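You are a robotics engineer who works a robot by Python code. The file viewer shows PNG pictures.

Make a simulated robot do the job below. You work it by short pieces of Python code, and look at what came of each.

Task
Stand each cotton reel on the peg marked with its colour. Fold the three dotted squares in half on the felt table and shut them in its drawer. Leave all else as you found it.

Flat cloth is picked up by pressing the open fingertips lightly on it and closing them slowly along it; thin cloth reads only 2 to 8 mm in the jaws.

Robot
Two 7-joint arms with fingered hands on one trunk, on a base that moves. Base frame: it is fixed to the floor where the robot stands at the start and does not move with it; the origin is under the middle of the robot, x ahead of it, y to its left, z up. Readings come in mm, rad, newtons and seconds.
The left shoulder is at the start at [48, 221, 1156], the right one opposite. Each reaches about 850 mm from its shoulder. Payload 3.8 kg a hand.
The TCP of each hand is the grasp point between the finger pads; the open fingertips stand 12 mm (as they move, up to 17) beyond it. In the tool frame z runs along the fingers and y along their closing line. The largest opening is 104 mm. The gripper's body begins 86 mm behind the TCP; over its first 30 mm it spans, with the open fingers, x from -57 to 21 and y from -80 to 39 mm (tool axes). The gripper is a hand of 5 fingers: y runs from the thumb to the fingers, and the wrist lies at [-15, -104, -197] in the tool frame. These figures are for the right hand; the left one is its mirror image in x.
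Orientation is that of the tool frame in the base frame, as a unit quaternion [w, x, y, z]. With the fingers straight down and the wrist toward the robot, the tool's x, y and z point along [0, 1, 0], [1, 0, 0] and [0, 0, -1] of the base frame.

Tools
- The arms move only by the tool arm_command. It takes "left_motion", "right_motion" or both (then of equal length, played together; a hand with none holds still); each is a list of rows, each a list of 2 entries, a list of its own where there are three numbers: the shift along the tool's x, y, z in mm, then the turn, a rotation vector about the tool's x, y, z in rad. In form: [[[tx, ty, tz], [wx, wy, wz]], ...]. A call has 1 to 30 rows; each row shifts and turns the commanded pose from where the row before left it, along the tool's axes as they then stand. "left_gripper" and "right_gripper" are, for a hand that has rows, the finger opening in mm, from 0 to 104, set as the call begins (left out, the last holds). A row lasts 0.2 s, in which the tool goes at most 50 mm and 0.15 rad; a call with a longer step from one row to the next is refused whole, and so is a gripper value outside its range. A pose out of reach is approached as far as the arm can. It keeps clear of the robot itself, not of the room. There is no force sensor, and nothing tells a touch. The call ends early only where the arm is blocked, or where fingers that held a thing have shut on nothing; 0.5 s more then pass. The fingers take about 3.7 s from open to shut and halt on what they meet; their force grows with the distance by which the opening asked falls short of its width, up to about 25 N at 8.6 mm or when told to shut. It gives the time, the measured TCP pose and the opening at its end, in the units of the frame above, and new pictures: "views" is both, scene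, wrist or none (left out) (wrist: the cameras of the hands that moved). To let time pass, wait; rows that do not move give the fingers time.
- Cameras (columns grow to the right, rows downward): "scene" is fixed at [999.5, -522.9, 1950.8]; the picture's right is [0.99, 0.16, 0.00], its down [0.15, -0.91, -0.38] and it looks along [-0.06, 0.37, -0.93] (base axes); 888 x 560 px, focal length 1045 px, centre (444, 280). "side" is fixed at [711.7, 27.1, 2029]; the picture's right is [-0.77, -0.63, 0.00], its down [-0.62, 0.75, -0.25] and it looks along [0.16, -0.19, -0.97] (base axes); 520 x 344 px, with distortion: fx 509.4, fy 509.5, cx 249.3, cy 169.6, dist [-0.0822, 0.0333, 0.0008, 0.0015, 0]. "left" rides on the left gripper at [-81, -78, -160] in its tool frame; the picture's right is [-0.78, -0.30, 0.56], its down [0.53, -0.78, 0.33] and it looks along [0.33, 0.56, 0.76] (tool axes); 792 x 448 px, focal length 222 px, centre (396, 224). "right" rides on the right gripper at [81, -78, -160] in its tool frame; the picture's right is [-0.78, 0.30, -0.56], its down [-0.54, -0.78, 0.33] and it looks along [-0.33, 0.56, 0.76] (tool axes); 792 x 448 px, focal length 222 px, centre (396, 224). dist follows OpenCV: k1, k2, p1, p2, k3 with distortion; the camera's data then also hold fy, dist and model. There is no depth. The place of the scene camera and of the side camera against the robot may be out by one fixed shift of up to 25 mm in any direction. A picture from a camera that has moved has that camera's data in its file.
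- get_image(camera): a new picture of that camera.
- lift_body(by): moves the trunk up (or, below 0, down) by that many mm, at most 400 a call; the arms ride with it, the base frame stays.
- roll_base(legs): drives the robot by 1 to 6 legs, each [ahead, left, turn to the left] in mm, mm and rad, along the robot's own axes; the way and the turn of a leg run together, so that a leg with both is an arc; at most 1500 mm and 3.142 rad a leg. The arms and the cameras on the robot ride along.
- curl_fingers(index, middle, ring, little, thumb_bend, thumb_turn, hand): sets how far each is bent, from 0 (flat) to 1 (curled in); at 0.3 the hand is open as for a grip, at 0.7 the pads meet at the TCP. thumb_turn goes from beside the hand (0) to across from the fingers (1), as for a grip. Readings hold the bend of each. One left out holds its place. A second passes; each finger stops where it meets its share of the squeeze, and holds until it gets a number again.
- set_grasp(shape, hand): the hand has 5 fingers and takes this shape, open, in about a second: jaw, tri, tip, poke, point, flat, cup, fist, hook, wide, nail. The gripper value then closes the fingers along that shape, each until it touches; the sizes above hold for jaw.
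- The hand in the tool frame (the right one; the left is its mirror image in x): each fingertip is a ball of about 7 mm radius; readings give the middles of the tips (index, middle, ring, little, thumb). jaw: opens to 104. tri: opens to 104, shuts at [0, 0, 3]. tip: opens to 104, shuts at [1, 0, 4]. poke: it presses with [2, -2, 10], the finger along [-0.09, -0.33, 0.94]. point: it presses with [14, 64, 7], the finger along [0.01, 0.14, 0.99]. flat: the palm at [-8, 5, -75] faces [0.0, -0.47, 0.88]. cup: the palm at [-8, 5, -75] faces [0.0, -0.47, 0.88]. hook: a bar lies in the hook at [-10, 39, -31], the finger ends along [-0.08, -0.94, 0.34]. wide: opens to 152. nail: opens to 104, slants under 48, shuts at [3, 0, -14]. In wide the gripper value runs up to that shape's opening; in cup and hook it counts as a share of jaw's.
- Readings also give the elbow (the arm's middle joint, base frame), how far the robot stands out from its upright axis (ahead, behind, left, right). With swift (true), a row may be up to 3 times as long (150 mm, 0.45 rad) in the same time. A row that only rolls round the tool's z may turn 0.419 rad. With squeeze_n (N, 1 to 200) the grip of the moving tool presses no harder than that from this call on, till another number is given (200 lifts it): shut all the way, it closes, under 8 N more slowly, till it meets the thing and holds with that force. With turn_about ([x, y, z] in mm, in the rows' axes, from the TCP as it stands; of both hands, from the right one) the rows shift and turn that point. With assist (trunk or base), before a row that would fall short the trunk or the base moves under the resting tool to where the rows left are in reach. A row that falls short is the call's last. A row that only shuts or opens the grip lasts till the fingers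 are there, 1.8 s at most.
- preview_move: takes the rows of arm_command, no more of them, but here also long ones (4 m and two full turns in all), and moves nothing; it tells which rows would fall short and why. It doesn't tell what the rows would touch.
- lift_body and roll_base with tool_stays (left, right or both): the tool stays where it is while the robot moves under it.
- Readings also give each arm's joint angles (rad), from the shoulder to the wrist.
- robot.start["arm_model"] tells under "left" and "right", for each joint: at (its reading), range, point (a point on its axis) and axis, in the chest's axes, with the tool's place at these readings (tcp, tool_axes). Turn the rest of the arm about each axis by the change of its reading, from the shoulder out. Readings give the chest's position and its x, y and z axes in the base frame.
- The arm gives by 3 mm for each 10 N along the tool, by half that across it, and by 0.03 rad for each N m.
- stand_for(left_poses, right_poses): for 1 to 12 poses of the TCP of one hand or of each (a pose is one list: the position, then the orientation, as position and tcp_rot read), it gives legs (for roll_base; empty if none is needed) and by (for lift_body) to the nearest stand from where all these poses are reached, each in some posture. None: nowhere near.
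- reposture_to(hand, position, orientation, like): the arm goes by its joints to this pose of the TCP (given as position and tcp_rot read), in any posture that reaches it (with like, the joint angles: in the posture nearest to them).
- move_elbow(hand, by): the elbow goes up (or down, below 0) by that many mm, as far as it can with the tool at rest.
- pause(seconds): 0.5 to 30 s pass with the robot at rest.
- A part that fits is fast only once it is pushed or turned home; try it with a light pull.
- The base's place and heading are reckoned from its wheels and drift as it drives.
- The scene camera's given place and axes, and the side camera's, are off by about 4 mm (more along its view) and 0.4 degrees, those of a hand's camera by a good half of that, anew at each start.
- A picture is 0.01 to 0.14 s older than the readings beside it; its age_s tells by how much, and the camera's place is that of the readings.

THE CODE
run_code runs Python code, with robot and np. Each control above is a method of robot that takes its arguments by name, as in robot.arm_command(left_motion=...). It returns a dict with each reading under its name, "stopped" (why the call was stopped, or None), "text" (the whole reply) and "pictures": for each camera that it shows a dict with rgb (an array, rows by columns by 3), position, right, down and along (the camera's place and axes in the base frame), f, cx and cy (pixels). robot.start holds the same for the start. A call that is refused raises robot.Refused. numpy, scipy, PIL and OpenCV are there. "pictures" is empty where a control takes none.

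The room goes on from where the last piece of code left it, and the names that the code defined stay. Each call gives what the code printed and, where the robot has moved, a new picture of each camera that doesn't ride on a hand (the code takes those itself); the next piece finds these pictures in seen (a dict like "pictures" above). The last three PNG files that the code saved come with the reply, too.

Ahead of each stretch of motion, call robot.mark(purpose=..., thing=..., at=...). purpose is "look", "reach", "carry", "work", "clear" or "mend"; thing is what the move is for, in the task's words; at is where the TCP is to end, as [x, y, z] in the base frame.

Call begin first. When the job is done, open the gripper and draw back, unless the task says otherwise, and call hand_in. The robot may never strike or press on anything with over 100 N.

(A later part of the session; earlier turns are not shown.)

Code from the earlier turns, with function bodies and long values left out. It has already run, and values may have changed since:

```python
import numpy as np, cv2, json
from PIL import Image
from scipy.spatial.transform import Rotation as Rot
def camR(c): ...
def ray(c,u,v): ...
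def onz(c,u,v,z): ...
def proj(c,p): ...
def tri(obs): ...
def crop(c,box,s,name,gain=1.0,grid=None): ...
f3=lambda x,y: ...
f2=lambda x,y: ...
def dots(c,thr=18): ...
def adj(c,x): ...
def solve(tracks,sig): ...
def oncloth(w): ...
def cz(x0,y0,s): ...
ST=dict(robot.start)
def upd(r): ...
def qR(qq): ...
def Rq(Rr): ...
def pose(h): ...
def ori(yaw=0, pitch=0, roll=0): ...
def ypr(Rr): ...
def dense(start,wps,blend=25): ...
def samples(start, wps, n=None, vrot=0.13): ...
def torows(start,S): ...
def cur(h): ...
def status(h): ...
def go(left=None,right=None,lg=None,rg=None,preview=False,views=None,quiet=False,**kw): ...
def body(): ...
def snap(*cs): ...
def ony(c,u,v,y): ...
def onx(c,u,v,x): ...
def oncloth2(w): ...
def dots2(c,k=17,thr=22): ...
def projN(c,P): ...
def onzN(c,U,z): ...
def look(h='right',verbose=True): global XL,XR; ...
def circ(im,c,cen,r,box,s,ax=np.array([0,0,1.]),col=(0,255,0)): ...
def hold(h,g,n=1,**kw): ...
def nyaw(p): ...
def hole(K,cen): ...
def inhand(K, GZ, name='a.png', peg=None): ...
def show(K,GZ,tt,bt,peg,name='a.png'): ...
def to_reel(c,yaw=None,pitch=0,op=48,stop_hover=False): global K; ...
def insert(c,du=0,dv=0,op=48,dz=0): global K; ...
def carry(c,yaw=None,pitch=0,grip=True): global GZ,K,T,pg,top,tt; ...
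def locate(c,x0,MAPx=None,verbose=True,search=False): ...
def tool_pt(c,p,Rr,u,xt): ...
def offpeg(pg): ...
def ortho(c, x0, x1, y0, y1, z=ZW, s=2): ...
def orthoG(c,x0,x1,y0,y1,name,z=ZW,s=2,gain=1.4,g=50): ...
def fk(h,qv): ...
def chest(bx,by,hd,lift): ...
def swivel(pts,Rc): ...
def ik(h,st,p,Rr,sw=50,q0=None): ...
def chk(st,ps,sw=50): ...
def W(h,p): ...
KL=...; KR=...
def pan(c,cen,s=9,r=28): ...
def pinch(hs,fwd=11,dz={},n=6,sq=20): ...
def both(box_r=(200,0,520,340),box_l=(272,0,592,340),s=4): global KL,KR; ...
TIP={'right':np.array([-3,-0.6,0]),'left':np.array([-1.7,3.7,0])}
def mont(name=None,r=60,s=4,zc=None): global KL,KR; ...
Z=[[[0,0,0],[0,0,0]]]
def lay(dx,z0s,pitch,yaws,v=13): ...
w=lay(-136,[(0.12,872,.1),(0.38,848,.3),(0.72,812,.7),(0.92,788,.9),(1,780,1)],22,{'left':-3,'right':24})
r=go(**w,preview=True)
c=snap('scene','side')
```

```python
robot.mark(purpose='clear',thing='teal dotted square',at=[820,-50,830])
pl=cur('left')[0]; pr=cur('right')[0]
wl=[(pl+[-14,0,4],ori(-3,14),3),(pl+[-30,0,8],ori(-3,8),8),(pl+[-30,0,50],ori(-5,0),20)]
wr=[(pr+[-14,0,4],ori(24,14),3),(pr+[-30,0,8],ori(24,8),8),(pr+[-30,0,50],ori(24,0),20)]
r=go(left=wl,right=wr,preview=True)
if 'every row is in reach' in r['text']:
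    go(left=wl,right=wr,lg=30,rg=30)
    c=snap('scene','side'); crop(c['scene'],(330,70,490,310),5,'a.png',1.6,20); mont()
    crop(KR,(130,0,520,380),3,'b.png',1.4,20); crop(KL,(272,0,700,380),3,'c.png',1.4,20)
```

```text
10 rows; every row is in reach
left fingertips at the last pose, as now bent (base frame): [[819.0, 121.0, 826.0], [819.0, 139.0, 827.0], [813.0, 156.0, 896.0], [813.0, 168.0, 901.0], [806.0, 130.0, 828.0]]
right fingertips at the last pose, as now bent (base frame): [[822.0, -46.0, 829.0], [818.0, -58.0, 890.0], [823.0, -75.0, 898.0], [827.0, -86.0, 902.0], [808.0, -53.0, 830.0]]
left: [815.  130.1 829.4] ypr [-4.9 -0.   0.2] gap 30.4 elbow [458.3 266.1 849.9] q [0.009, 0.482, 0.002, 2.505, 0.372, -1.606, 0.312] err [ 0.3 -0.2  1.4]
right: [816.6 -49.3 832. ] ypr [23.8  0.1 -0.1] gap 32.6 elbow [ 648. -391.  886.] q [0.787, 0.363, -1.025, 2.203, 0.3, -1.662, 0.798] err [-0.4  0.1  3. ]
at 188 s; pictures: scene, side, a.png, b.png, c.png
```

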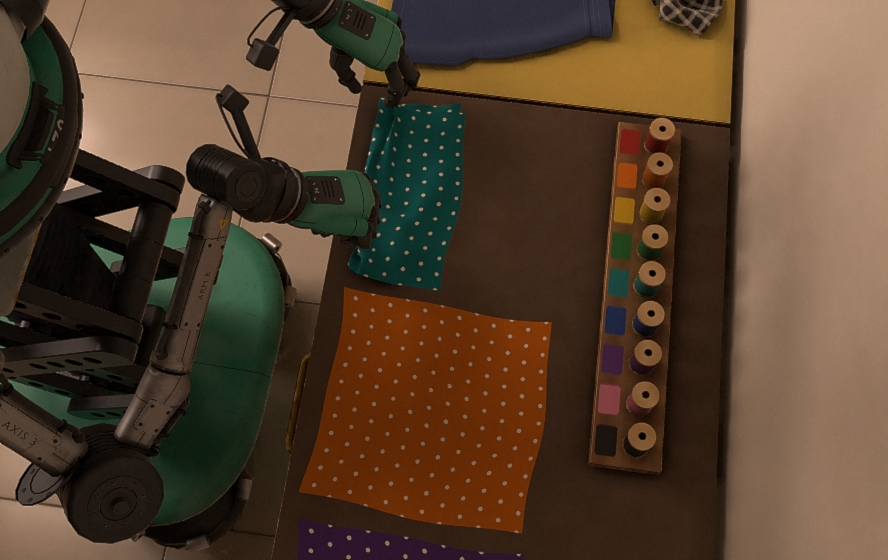

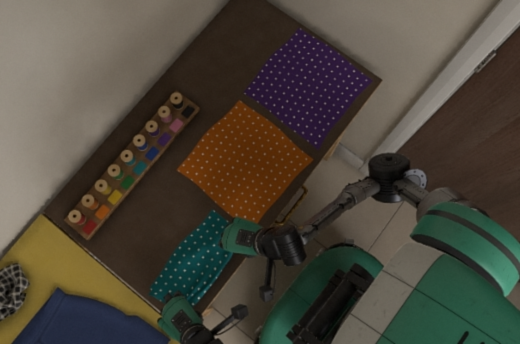

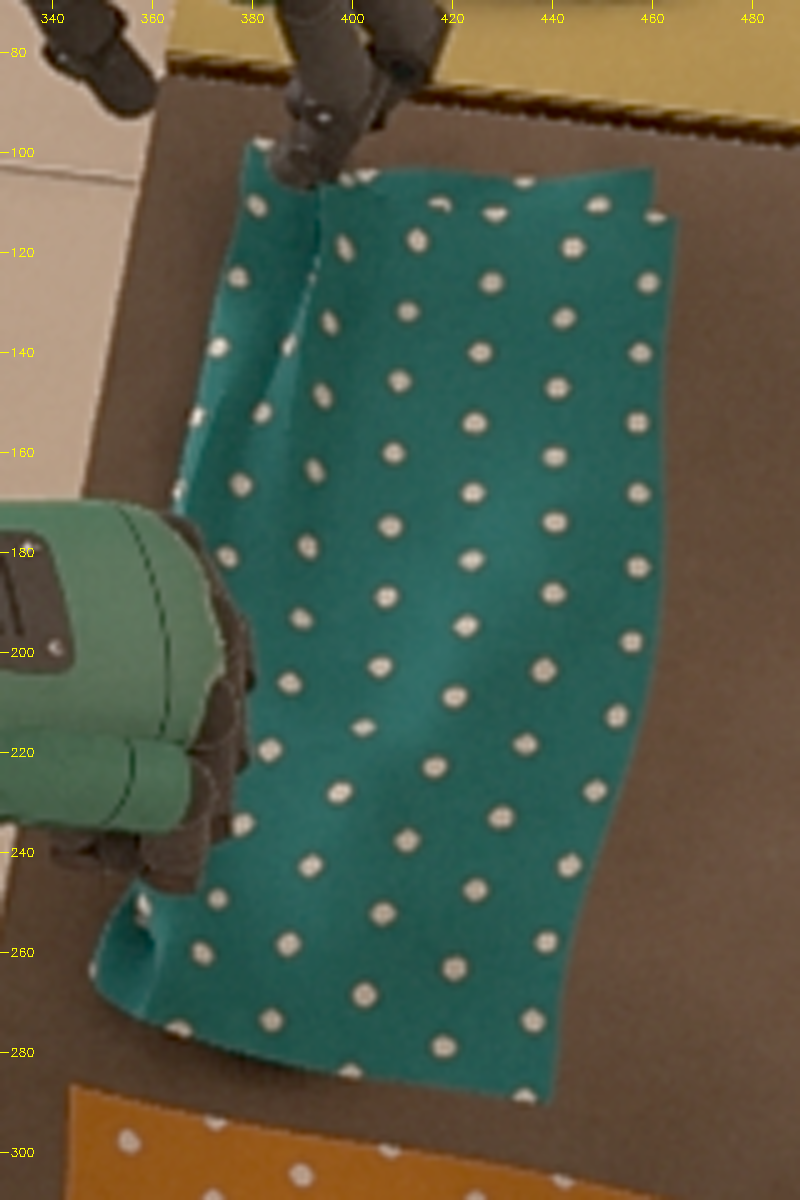

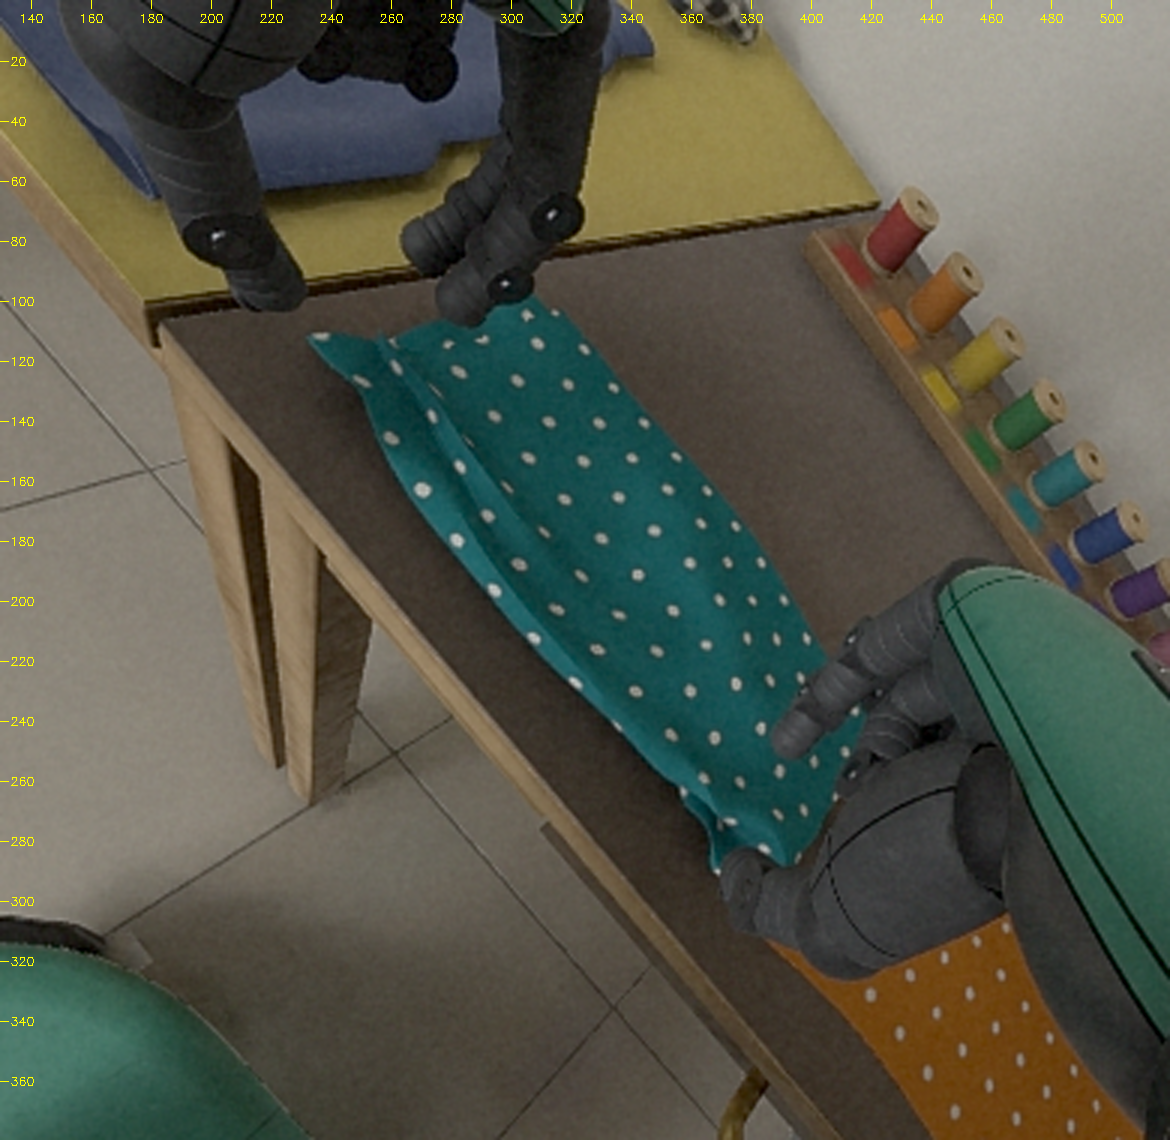

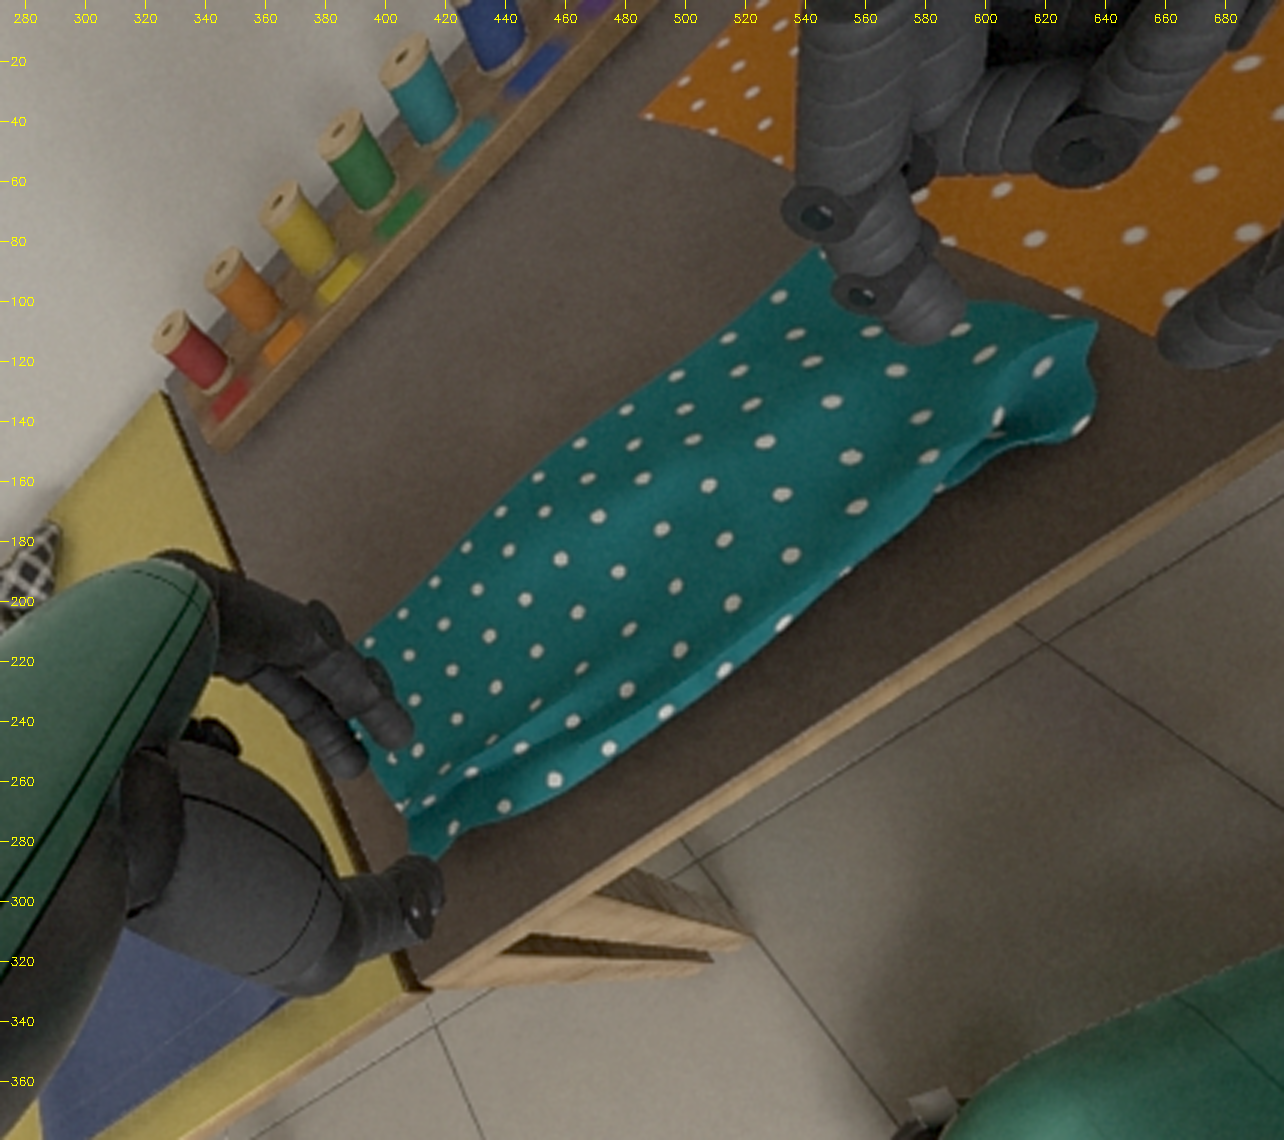

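```python
robot.mark(purpose='reach',thing='orange dotted square',at=[942,-334,769])
tl=np.array([943.5,-130,0.])-TIP['left']; tr_=np.array([941.5,-334,0.])-TIP['right']
wl=[(tl+[-15,30,812],ori(-8),32),(tl+[0,0,786],None,22),(tl+[0,0,768],None,8)]
wr=[(tr_+[-15,30,812],ori(12),32),(tr_+[0,0,786],None,22),(tr_+[0,0,769.5],None,8)]
r=go(left=wl,right=wr,preview=True)
if 'every row is in reach' in r['text']:
    go(left=wl,right=wr,lg=78,rg=78); print(ST['left_fingertips'],ST['right_fingertips'])
    KR=look('right'); KL=look('left'); ims=[mont(s=2,r=110)]
    Image.fromarray(np.vstack(ims)).save('a.png')
```

```text
13 rows; every row is in reach
left fingertips at the last pose, as now bent (base frame): [[967.0, -145.0, 766.0], [969.0, -127.0, 767.0], [943.0, -107.0, 825.0], [943.0, -96.0, 832.0], [924.0, -130.0, 767.0]]
right fingertips at the last pose, as now bent (base frame): [[966.0, -330.0, 768.0], [942.0, -343.0, 820.0], [943.0, -360.0, 827.0], [944.0, -371.0, 834.0], [922.0, -339.0, 769.0]]
left: [ 946.8 -133.8  770.9] ypr [-7.9  0.4 -0.1] gap 77.0 elbow [656.9 152.  881. ] q [0.796, 0.15, -0.908, 1.67, 0.115, -1.461, 0.799] err [ 1.6 -0.1  2.9]
right: [ 943.7 -334.6  772.3] ypr [11.9  0.2 -0. ] gap 76.5 elbow [ 564.1 -543.   952.9] q [0.553, 0.969, -0.559, 1.946, 0.73, -1.082, 0.476] err [-0.8 -1.2  2.8]
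[[-9.0, 45.9, 4.2], [8.9, 46.3, 3.8], [24.9, -7.0, -54.6], [36.7, -8.0, -62.4], [1.7, -46.9, 3.2]] [[0.1, 45.7, 4.0], [-7.8, -4.6, -47.4], [-24.5, -6.9, -55.2], [-36.2, -7.8, -61.9], [0.6, -46.6, 2.7]]
loc n 145 rms px 0.21 shift [-3.9 -2.   4.8] rot deg [-0.21, -0.09, -0.4]
tcp world [ 939.6 -337.9  777.5] ypr [11.5  0.2 -0.2] off [-4.1 -3.3  5.2]
loc n 107 rms px 0.21 shift [ 1.3  3.2 -3. ] rot deg [-0.05, -0.26, -0.11]
tcp world [ 948.9 -130.9  768.2] ypr [-8.   0.7 -0.1] off [ 2.1  2.9 -2.7]
at 191 s; pictures: scene, side, a.png
```

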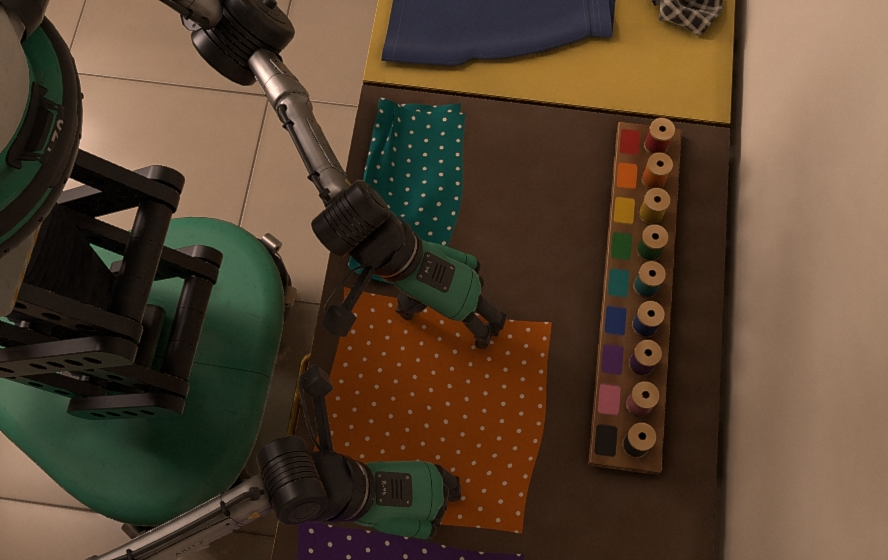

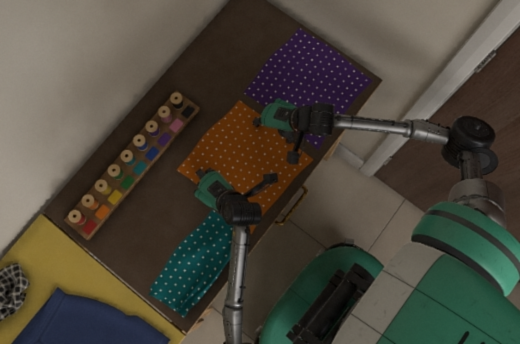

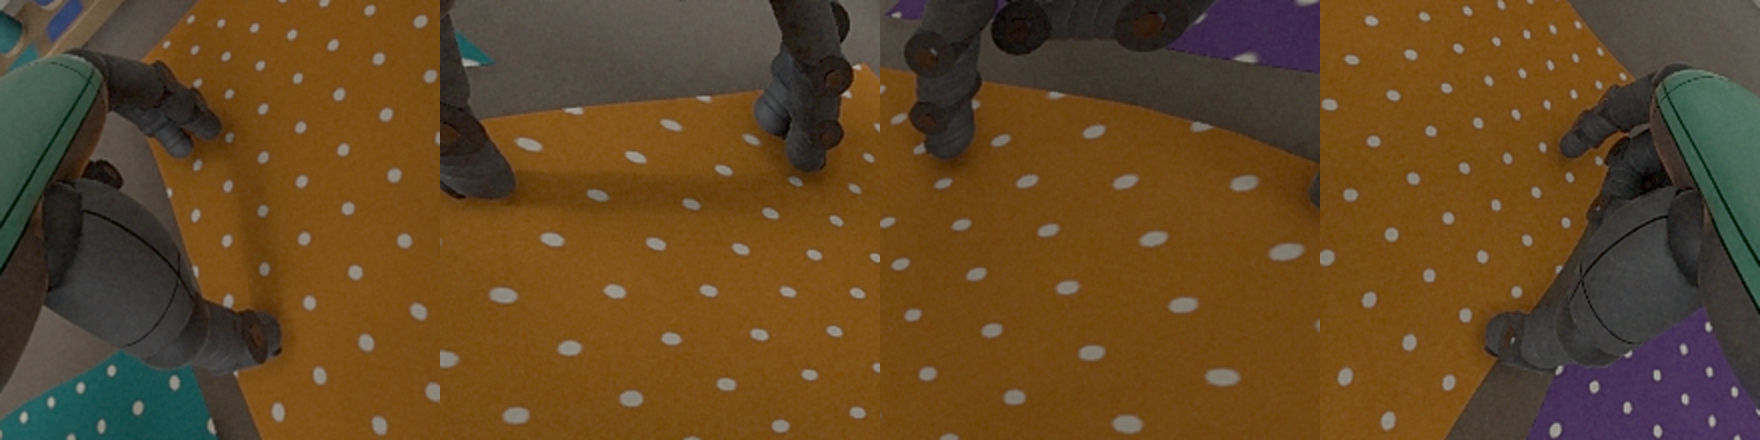

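```python
robot.mark(purpose='work',thing='orange dotted square',at=[942,-334,769])
go(left=[(cur('left')[0]+[0,0,-1.8],None,5)],right=[(cur('right')[0]+[0,0,-2.5],None,5)])
r=upd(robot.arm_command(left_motion=Z,right_motion=Z,left_gripper=46,right_gripper=46,squeeze_n=7))
print(ST['time_s'],ST['left_finger_gap'],ST['right_finger_gap'],ST['left_fingertips'],ST['right_fingertips'],pose('left')[0],pose('right')[0])
mont('a.png',s=2,r=110)
im1=orthoG(KR,790,1090,-380,-80,None,s=2.5,g=20); im2=orthoG(KL,790,1090,-380,-80,None,s=2.5,g=20)
Image.fromarray(np.hstack([im1,im2])).save('c.png')
```

```text
left: [ 947.  -133.4  771.1] ypr [-7.9  0.7 -0.1] gap 77.0 elbow [657.  153.1 881. ] q [0.794, 0.154, -0.908, 1.67, 0.113, -1.457, 0.799] err [1.8 0.3 4.9]
right: [ 943.4 -334.5  771.4] ypr [11.9  0.2 -0. ] gap 76.5 elbow [ 563.9 -541.9  952. ] q [0.553, 0.967, -0.56, 1.943, 0.728, -1.079, 0.475] err [-1.1 -1.1  4.4]
193.9 35.0 48.0 [[-8.2, 21.7, 4.4], [9.4, 25.2, 3.8], [24.7, -7.3, -63.0], [35.8, -6.7, -67.6], [-1.0, -20.4, 1.7]] [[0.0, 30.2, 4.6], [-9.0, -3.7, -46.7], [-24.5, -6.9, -55.2], [-36.2, -7.8, -61.9], [0.1, -34.0, 2.6]] [ 946.5 -133.6  771.2] [ 945.4 -333.5  772.2]
at 194 s; pictures: scene, side, a.png, c.png
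```

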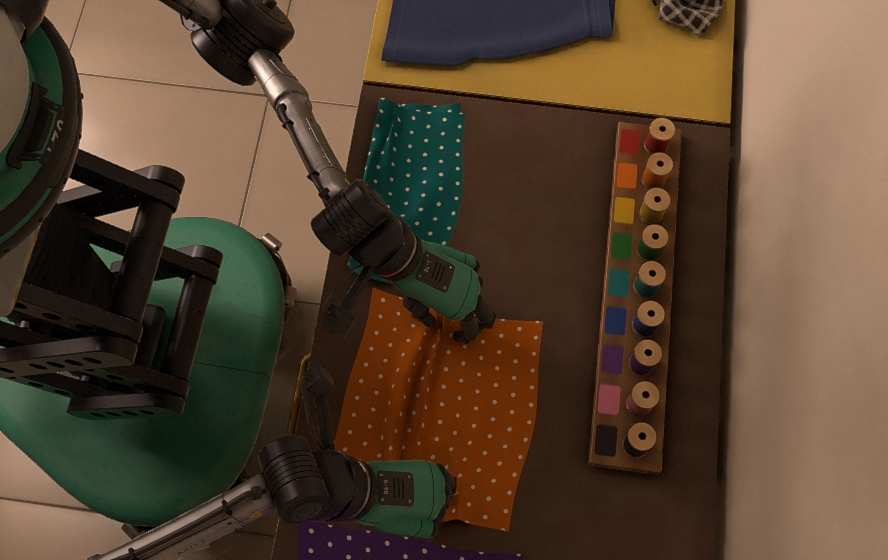

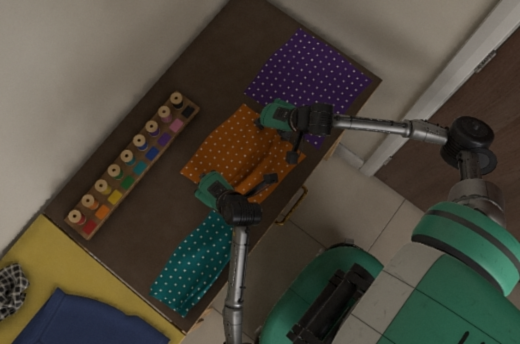

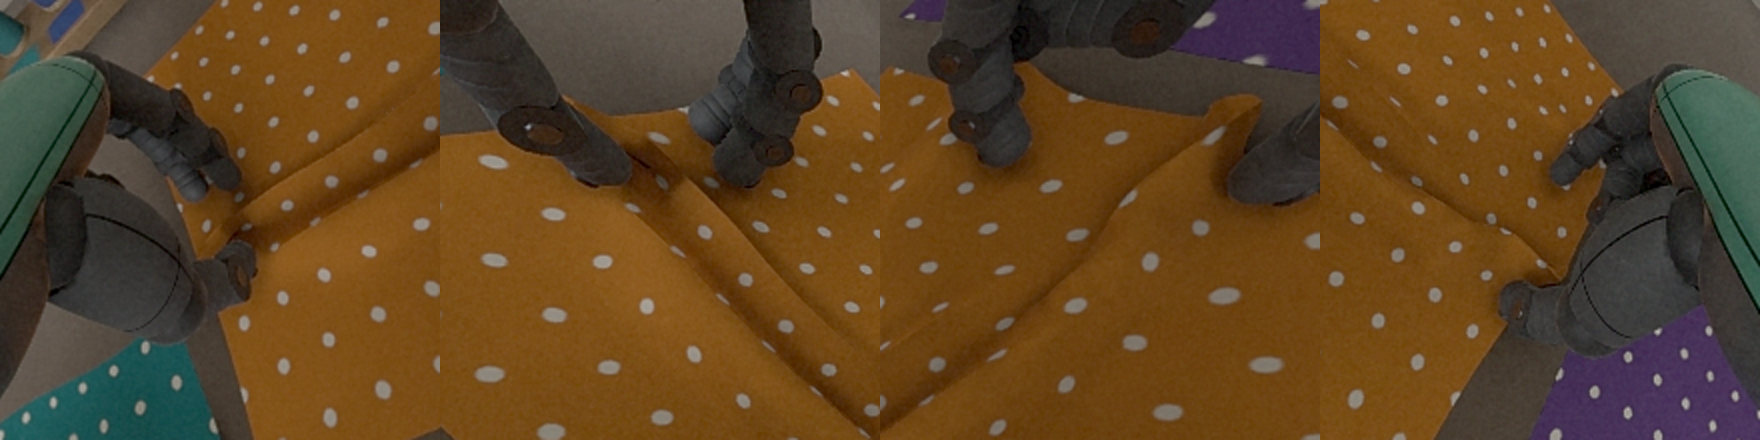

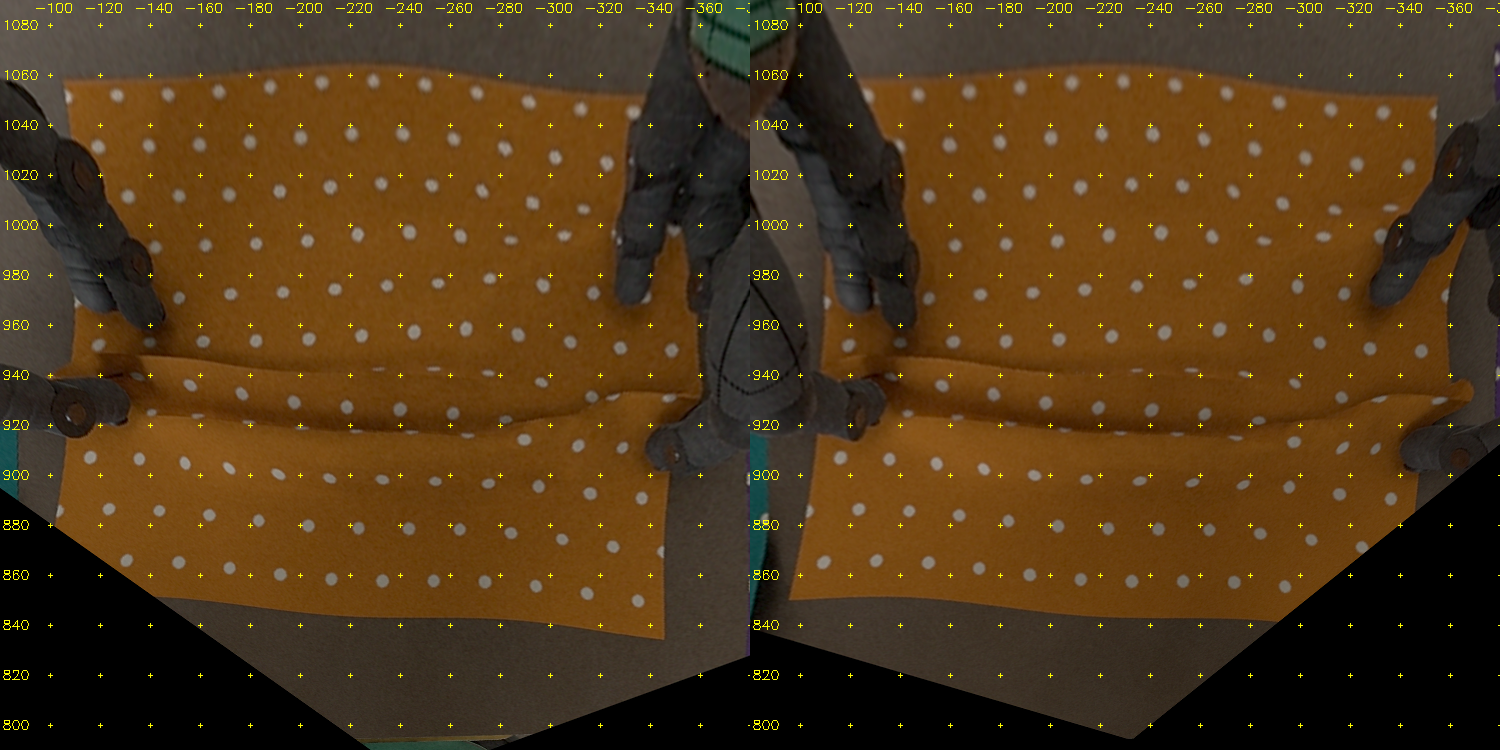

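```python
pl=cur('left')[0]
go(left=[(pl+[0,0,7],None,7)],quiet=True)
go(left=[(pl+[11,0,7],None,2.8),(pl+[11,0,0],None,5)],lg=60)
r=upd(robot.arm_command(left_motion=Z,right_motion=Z,left_gripper=24,right_gripper=20,squeeze_n=7))
print(ST['time_s'],ST['left_finger_gap'],ST['right_finger_gap'],ST['left_fingertips'],ST['right_fingertips'],pose('left')[0],pose('right')[0])
mont('a.png',s=2,r=110)
im1=orthoG(KR,790,1090,-380,-80,None,s=2.5,g=20); im2=orthoG(KL,790,1090,-380,-80,None,s=2.5,g=20)
Image.fromarray(np.hstack([im1,im2])).save('c.png')
```

```text
left: [ 957.  -134.5  771.4] ypr [-7.9  0.2 -0.2] gap 59.0 elbow [661.  148.1 884.2] q [0.812, 0.136, -0.895, 1.628, 0.126, -1.445, 0.78] err [ 0.8 -0.8  5.2]
198.3 18.7 20.3 [[-8.5, 11.6, 3.2], [8.9, 13.1, 2.3], [25.8, -6.5, -61.1], [36.3, -7.4, -66.4], [-1.1, -14.6, 2.1]] [[0.7, 15.6, 4.9], [-8.6, -3.9, -48.3], [-24.7, -6.2, -56.0], [-36.2, -7.8, -61.9], [0.5, -16.6, 2.9]] [ 957.5 -133.6  771. ] [ 944.7 -333.8  772.2]
at 199 s; pictures: scene, side, a.png, c.png
```

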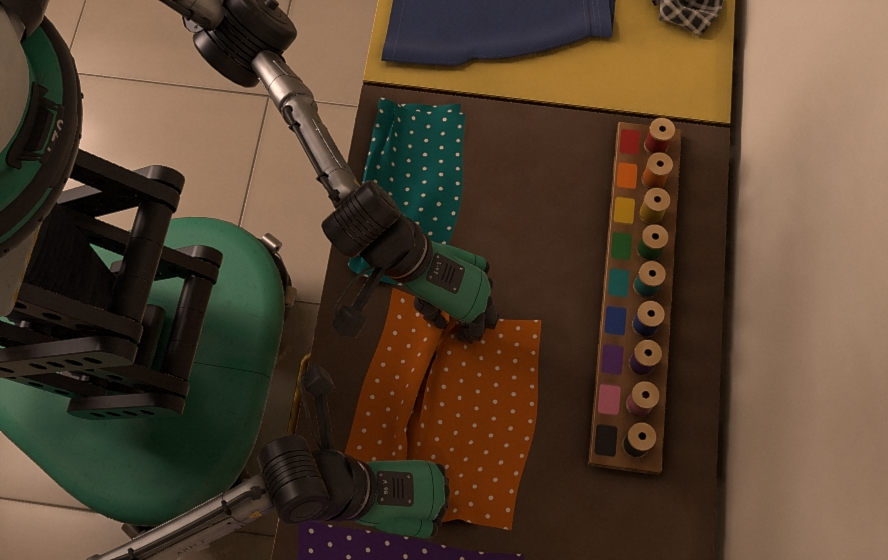

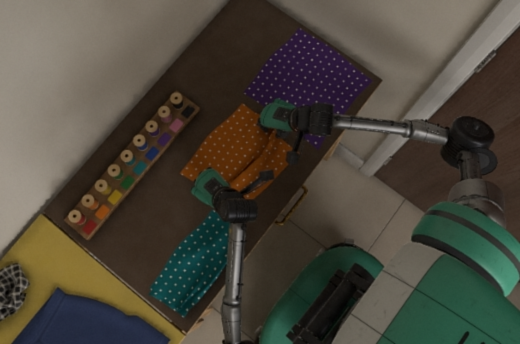

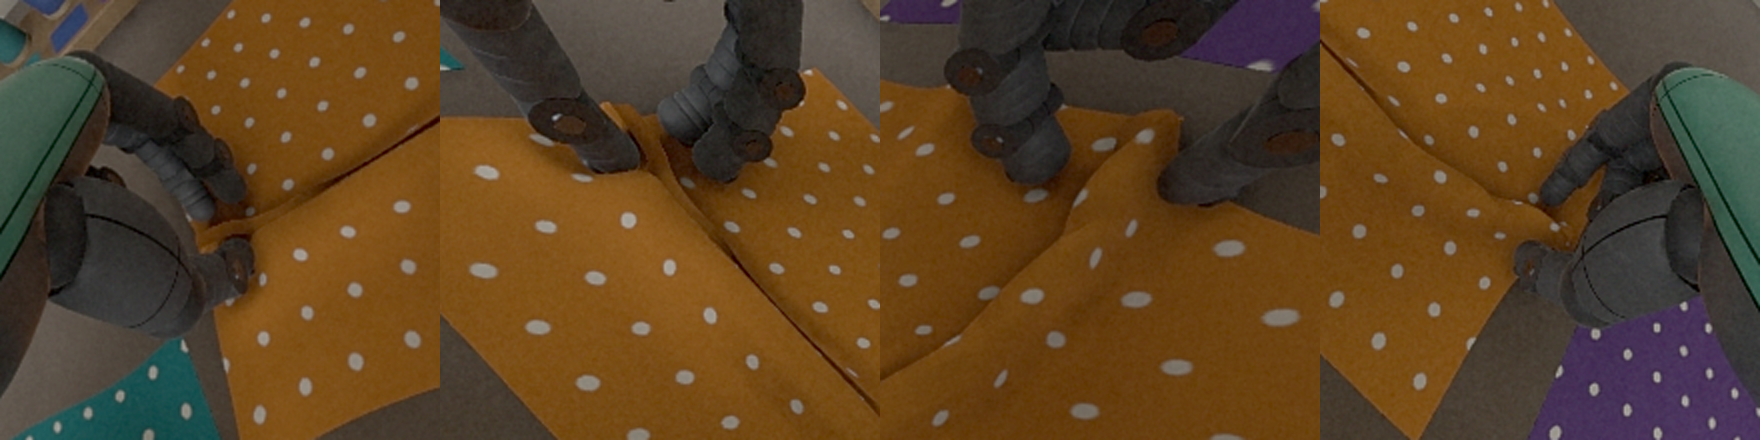

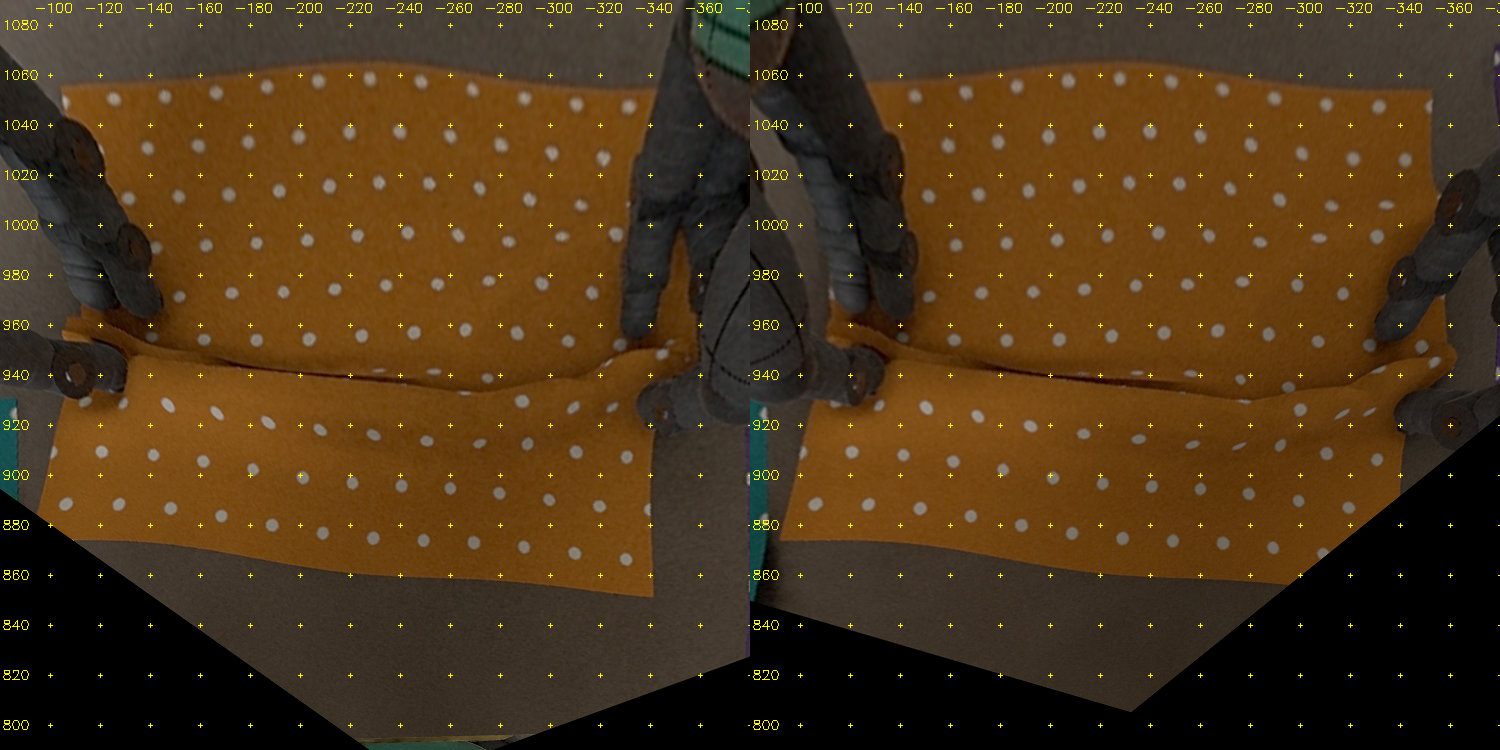

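```python
robot.mark(purpose='mend',thing='orange dotted square',at=[930,-336,769])
go(left=[(cur('left')[0]+cur('left')[1].apply([0,-19,0]),None,2.8)],right=[(cur('right')[0]+cur('right')[1].apply([0,-15,0]),None,2.2)],lg=52,rg=48,squeeze_n=12)
print(ST['left_fingertips'],ST['right_fingertips'])
mont('a.png',s=2,r=110)
im1=orthoG(KR,790,1090,-380,-80,None,s=2.5,g=20); im2=orthoG(KL,790,1090,-380,-80,None,s=2.5,g=20)
Image.fromarray(np.hstack([im1,im2])).save('c.png')
```

```text
left: [ 937.9 -131.5  771.8] ypr [-7.9  0.1 -0.2] gap 54.1 elbow [652.  155.  877.8] q [0.773, 0.161, -0.902, 1.707, 0.11, -1.48, 0.798] err [ 0.5 -0.4  5.6]
right: [ 930.3 -337.   771.9] ypr [11.9  0.3 -0. ] gap 48.8 elbow [ 552.9 -550.1  959. ] q [0.506, 1.011, -0.539, 1.993, 0.728, -1.065, 0.503] err [ 0.5 -0.5  4.9]
[[-9.6, 35.4, 4.5], [9.2, 33.4, 3.0], [25.3, -7.7, -56.1], [35.5, -8.4, -61.4], [-0.1, -35.1, 3.1]] [[0.1, 31.4, 3.8], [-9.3, -2.4, -46.8], [-24.7, -6.2, -56.0], [-37.0, -8.0, -62.1], [0.7, -31.6, 3.4]]
at 202 s; pictures: scene, side, a.png, c.png
```

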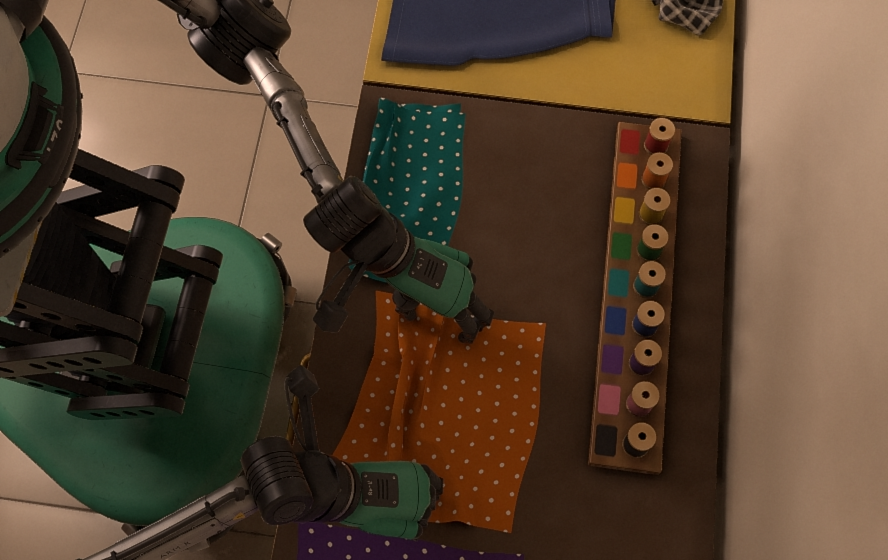

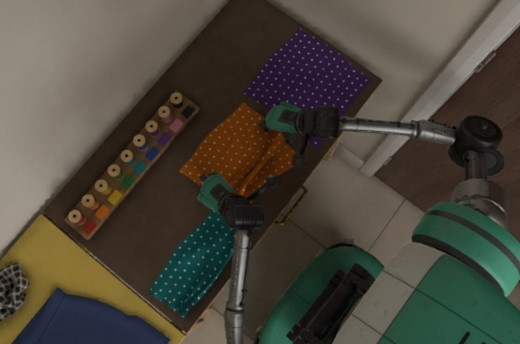

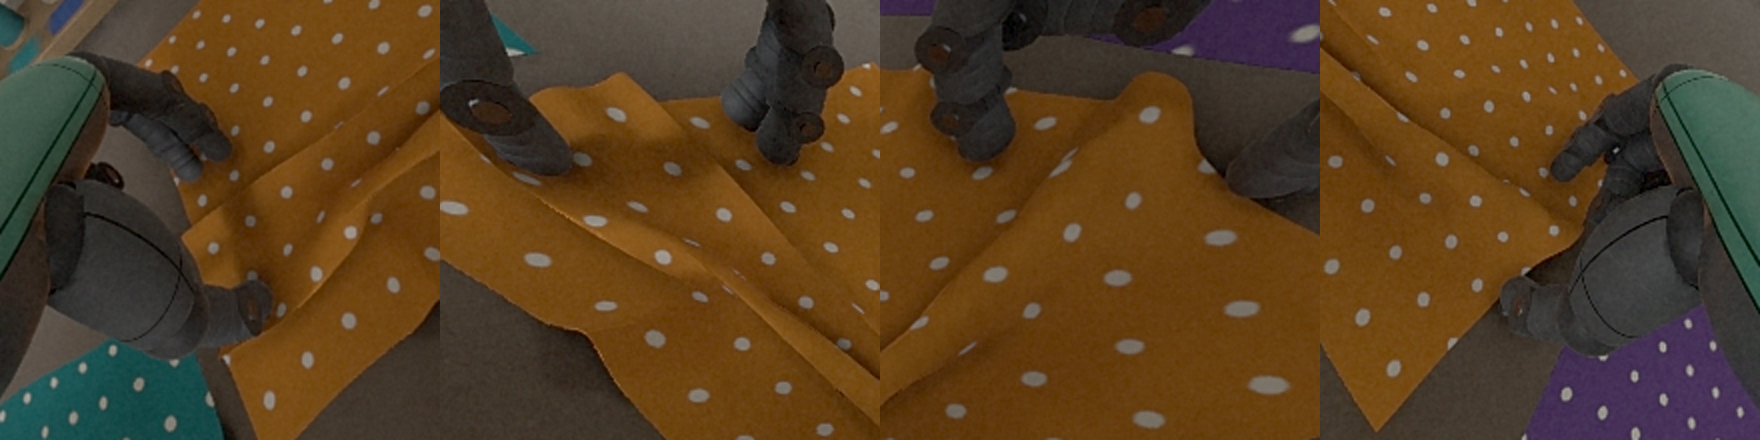

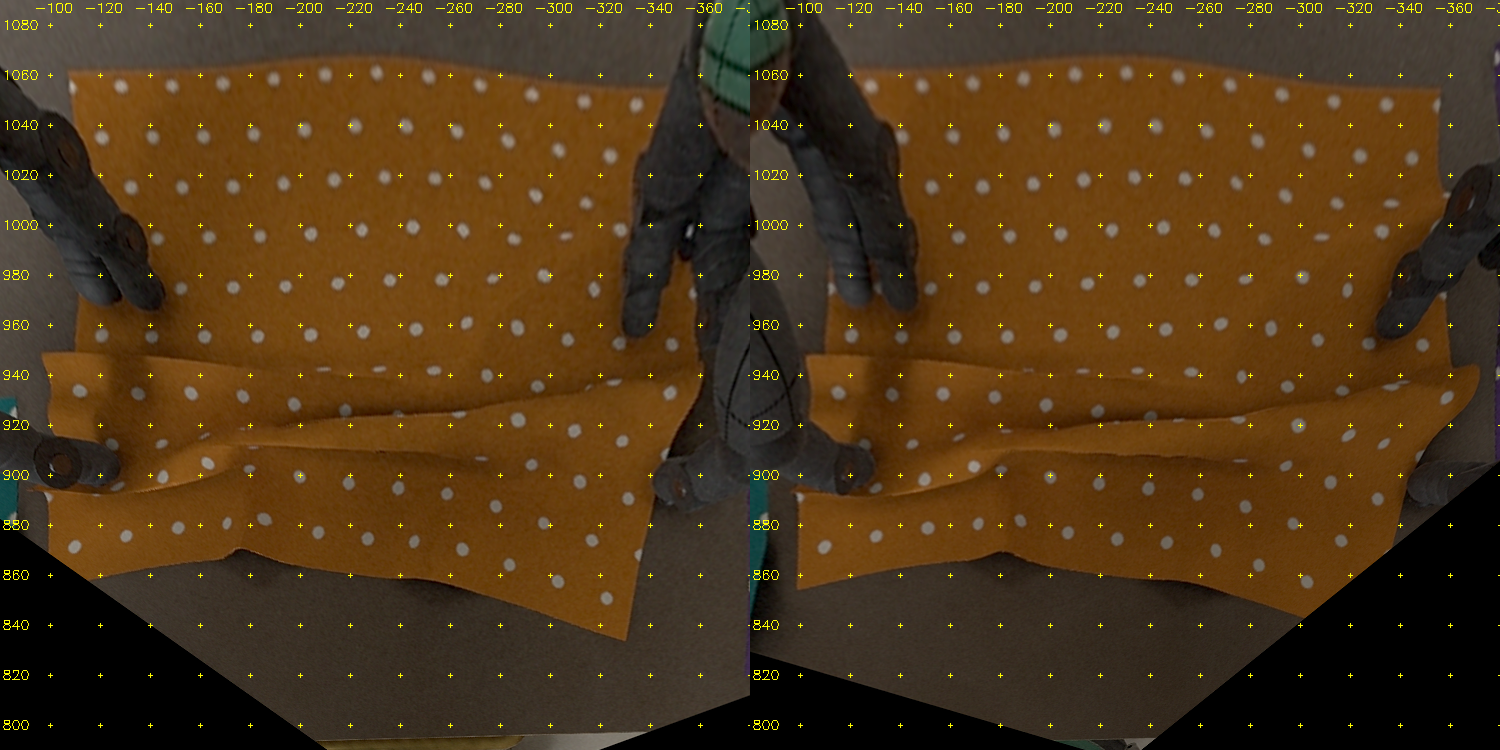

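```python
tl=np.array([916,-129,0.])-TIP['left']; tr_=np.array([900,-301,0.])-TIP['right']
pl=cur('left')[0]; pr=cur('right')[0]
go(left=[(pl+[0,0,26],None,13)],right=[(pr+[0,0,26],None,13)],quiet=True)
go(left=[(tl+[0,0,792],ori(-10),6),(tl+[0,0,766.5],None,9)],right=[(tr_+[0,0,793],ori(16),11),(tr_+[0,0,767.2],None,9)],lg=72,rg=76)
go(left=[(cur('left')[0]+[-26,3,0],None,3.3)],right=[(cur('right')[0]+[-22,-6,0],None,2.8)],lg=104,rg=104)
mont('a.png',s=2,r=110)
im1=orthoG(KR,790,1090,-380,-80,None,s=2.5,g=20); im2=orthoG(KL,790,1090,-380,-80,None,s=2.5,g=20)
Image.fromarray(np.hstack([im1,im2])).save('c.png')
```

```text
left: [ 918.4 -133.3  771.3] ypr [-9.7  0.3 -0.1] gap 69.6 elbow [645.1 164.1 872.9] q [0.745, 0.19, -0.927, 1.78, 0.11, -1.494, 0.803] err [ 0.7 -0.6  4.8]
right: [ 904.2 -300.7  772.3] ypr [15.7  0.2 -0. ] gap 75.2 elbow [ 549.  -547.8  953.1] q [0.476, 1.0, -0.565, 2.1, 0.681, -1.096, 0.534] err [ 1.2 -0.3  5.1]
left: [ 892.9 -130.5  771. ] ypr [-9.7  0.4 -0.2] gap 103.8 elbow [632.  172.  866.1] q [0.696, 0.222, -0.944, 1.876, 0.08, -1.532, 0.829] err [ 1.2 -0.8  4.5]
right: [ 882.4 -306.9  771.7] ypr [15.6  0.2 -0. ] gap 94.7 elbow [ 533.1 -561.   968.1] q [0.396, 1.079, -0.532, 2.175, 0.677, -1.061, 0.583] err [ 1.4 -0.5  4.5]
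at 208 s; pictures: scene, side, a.png, c.png
```

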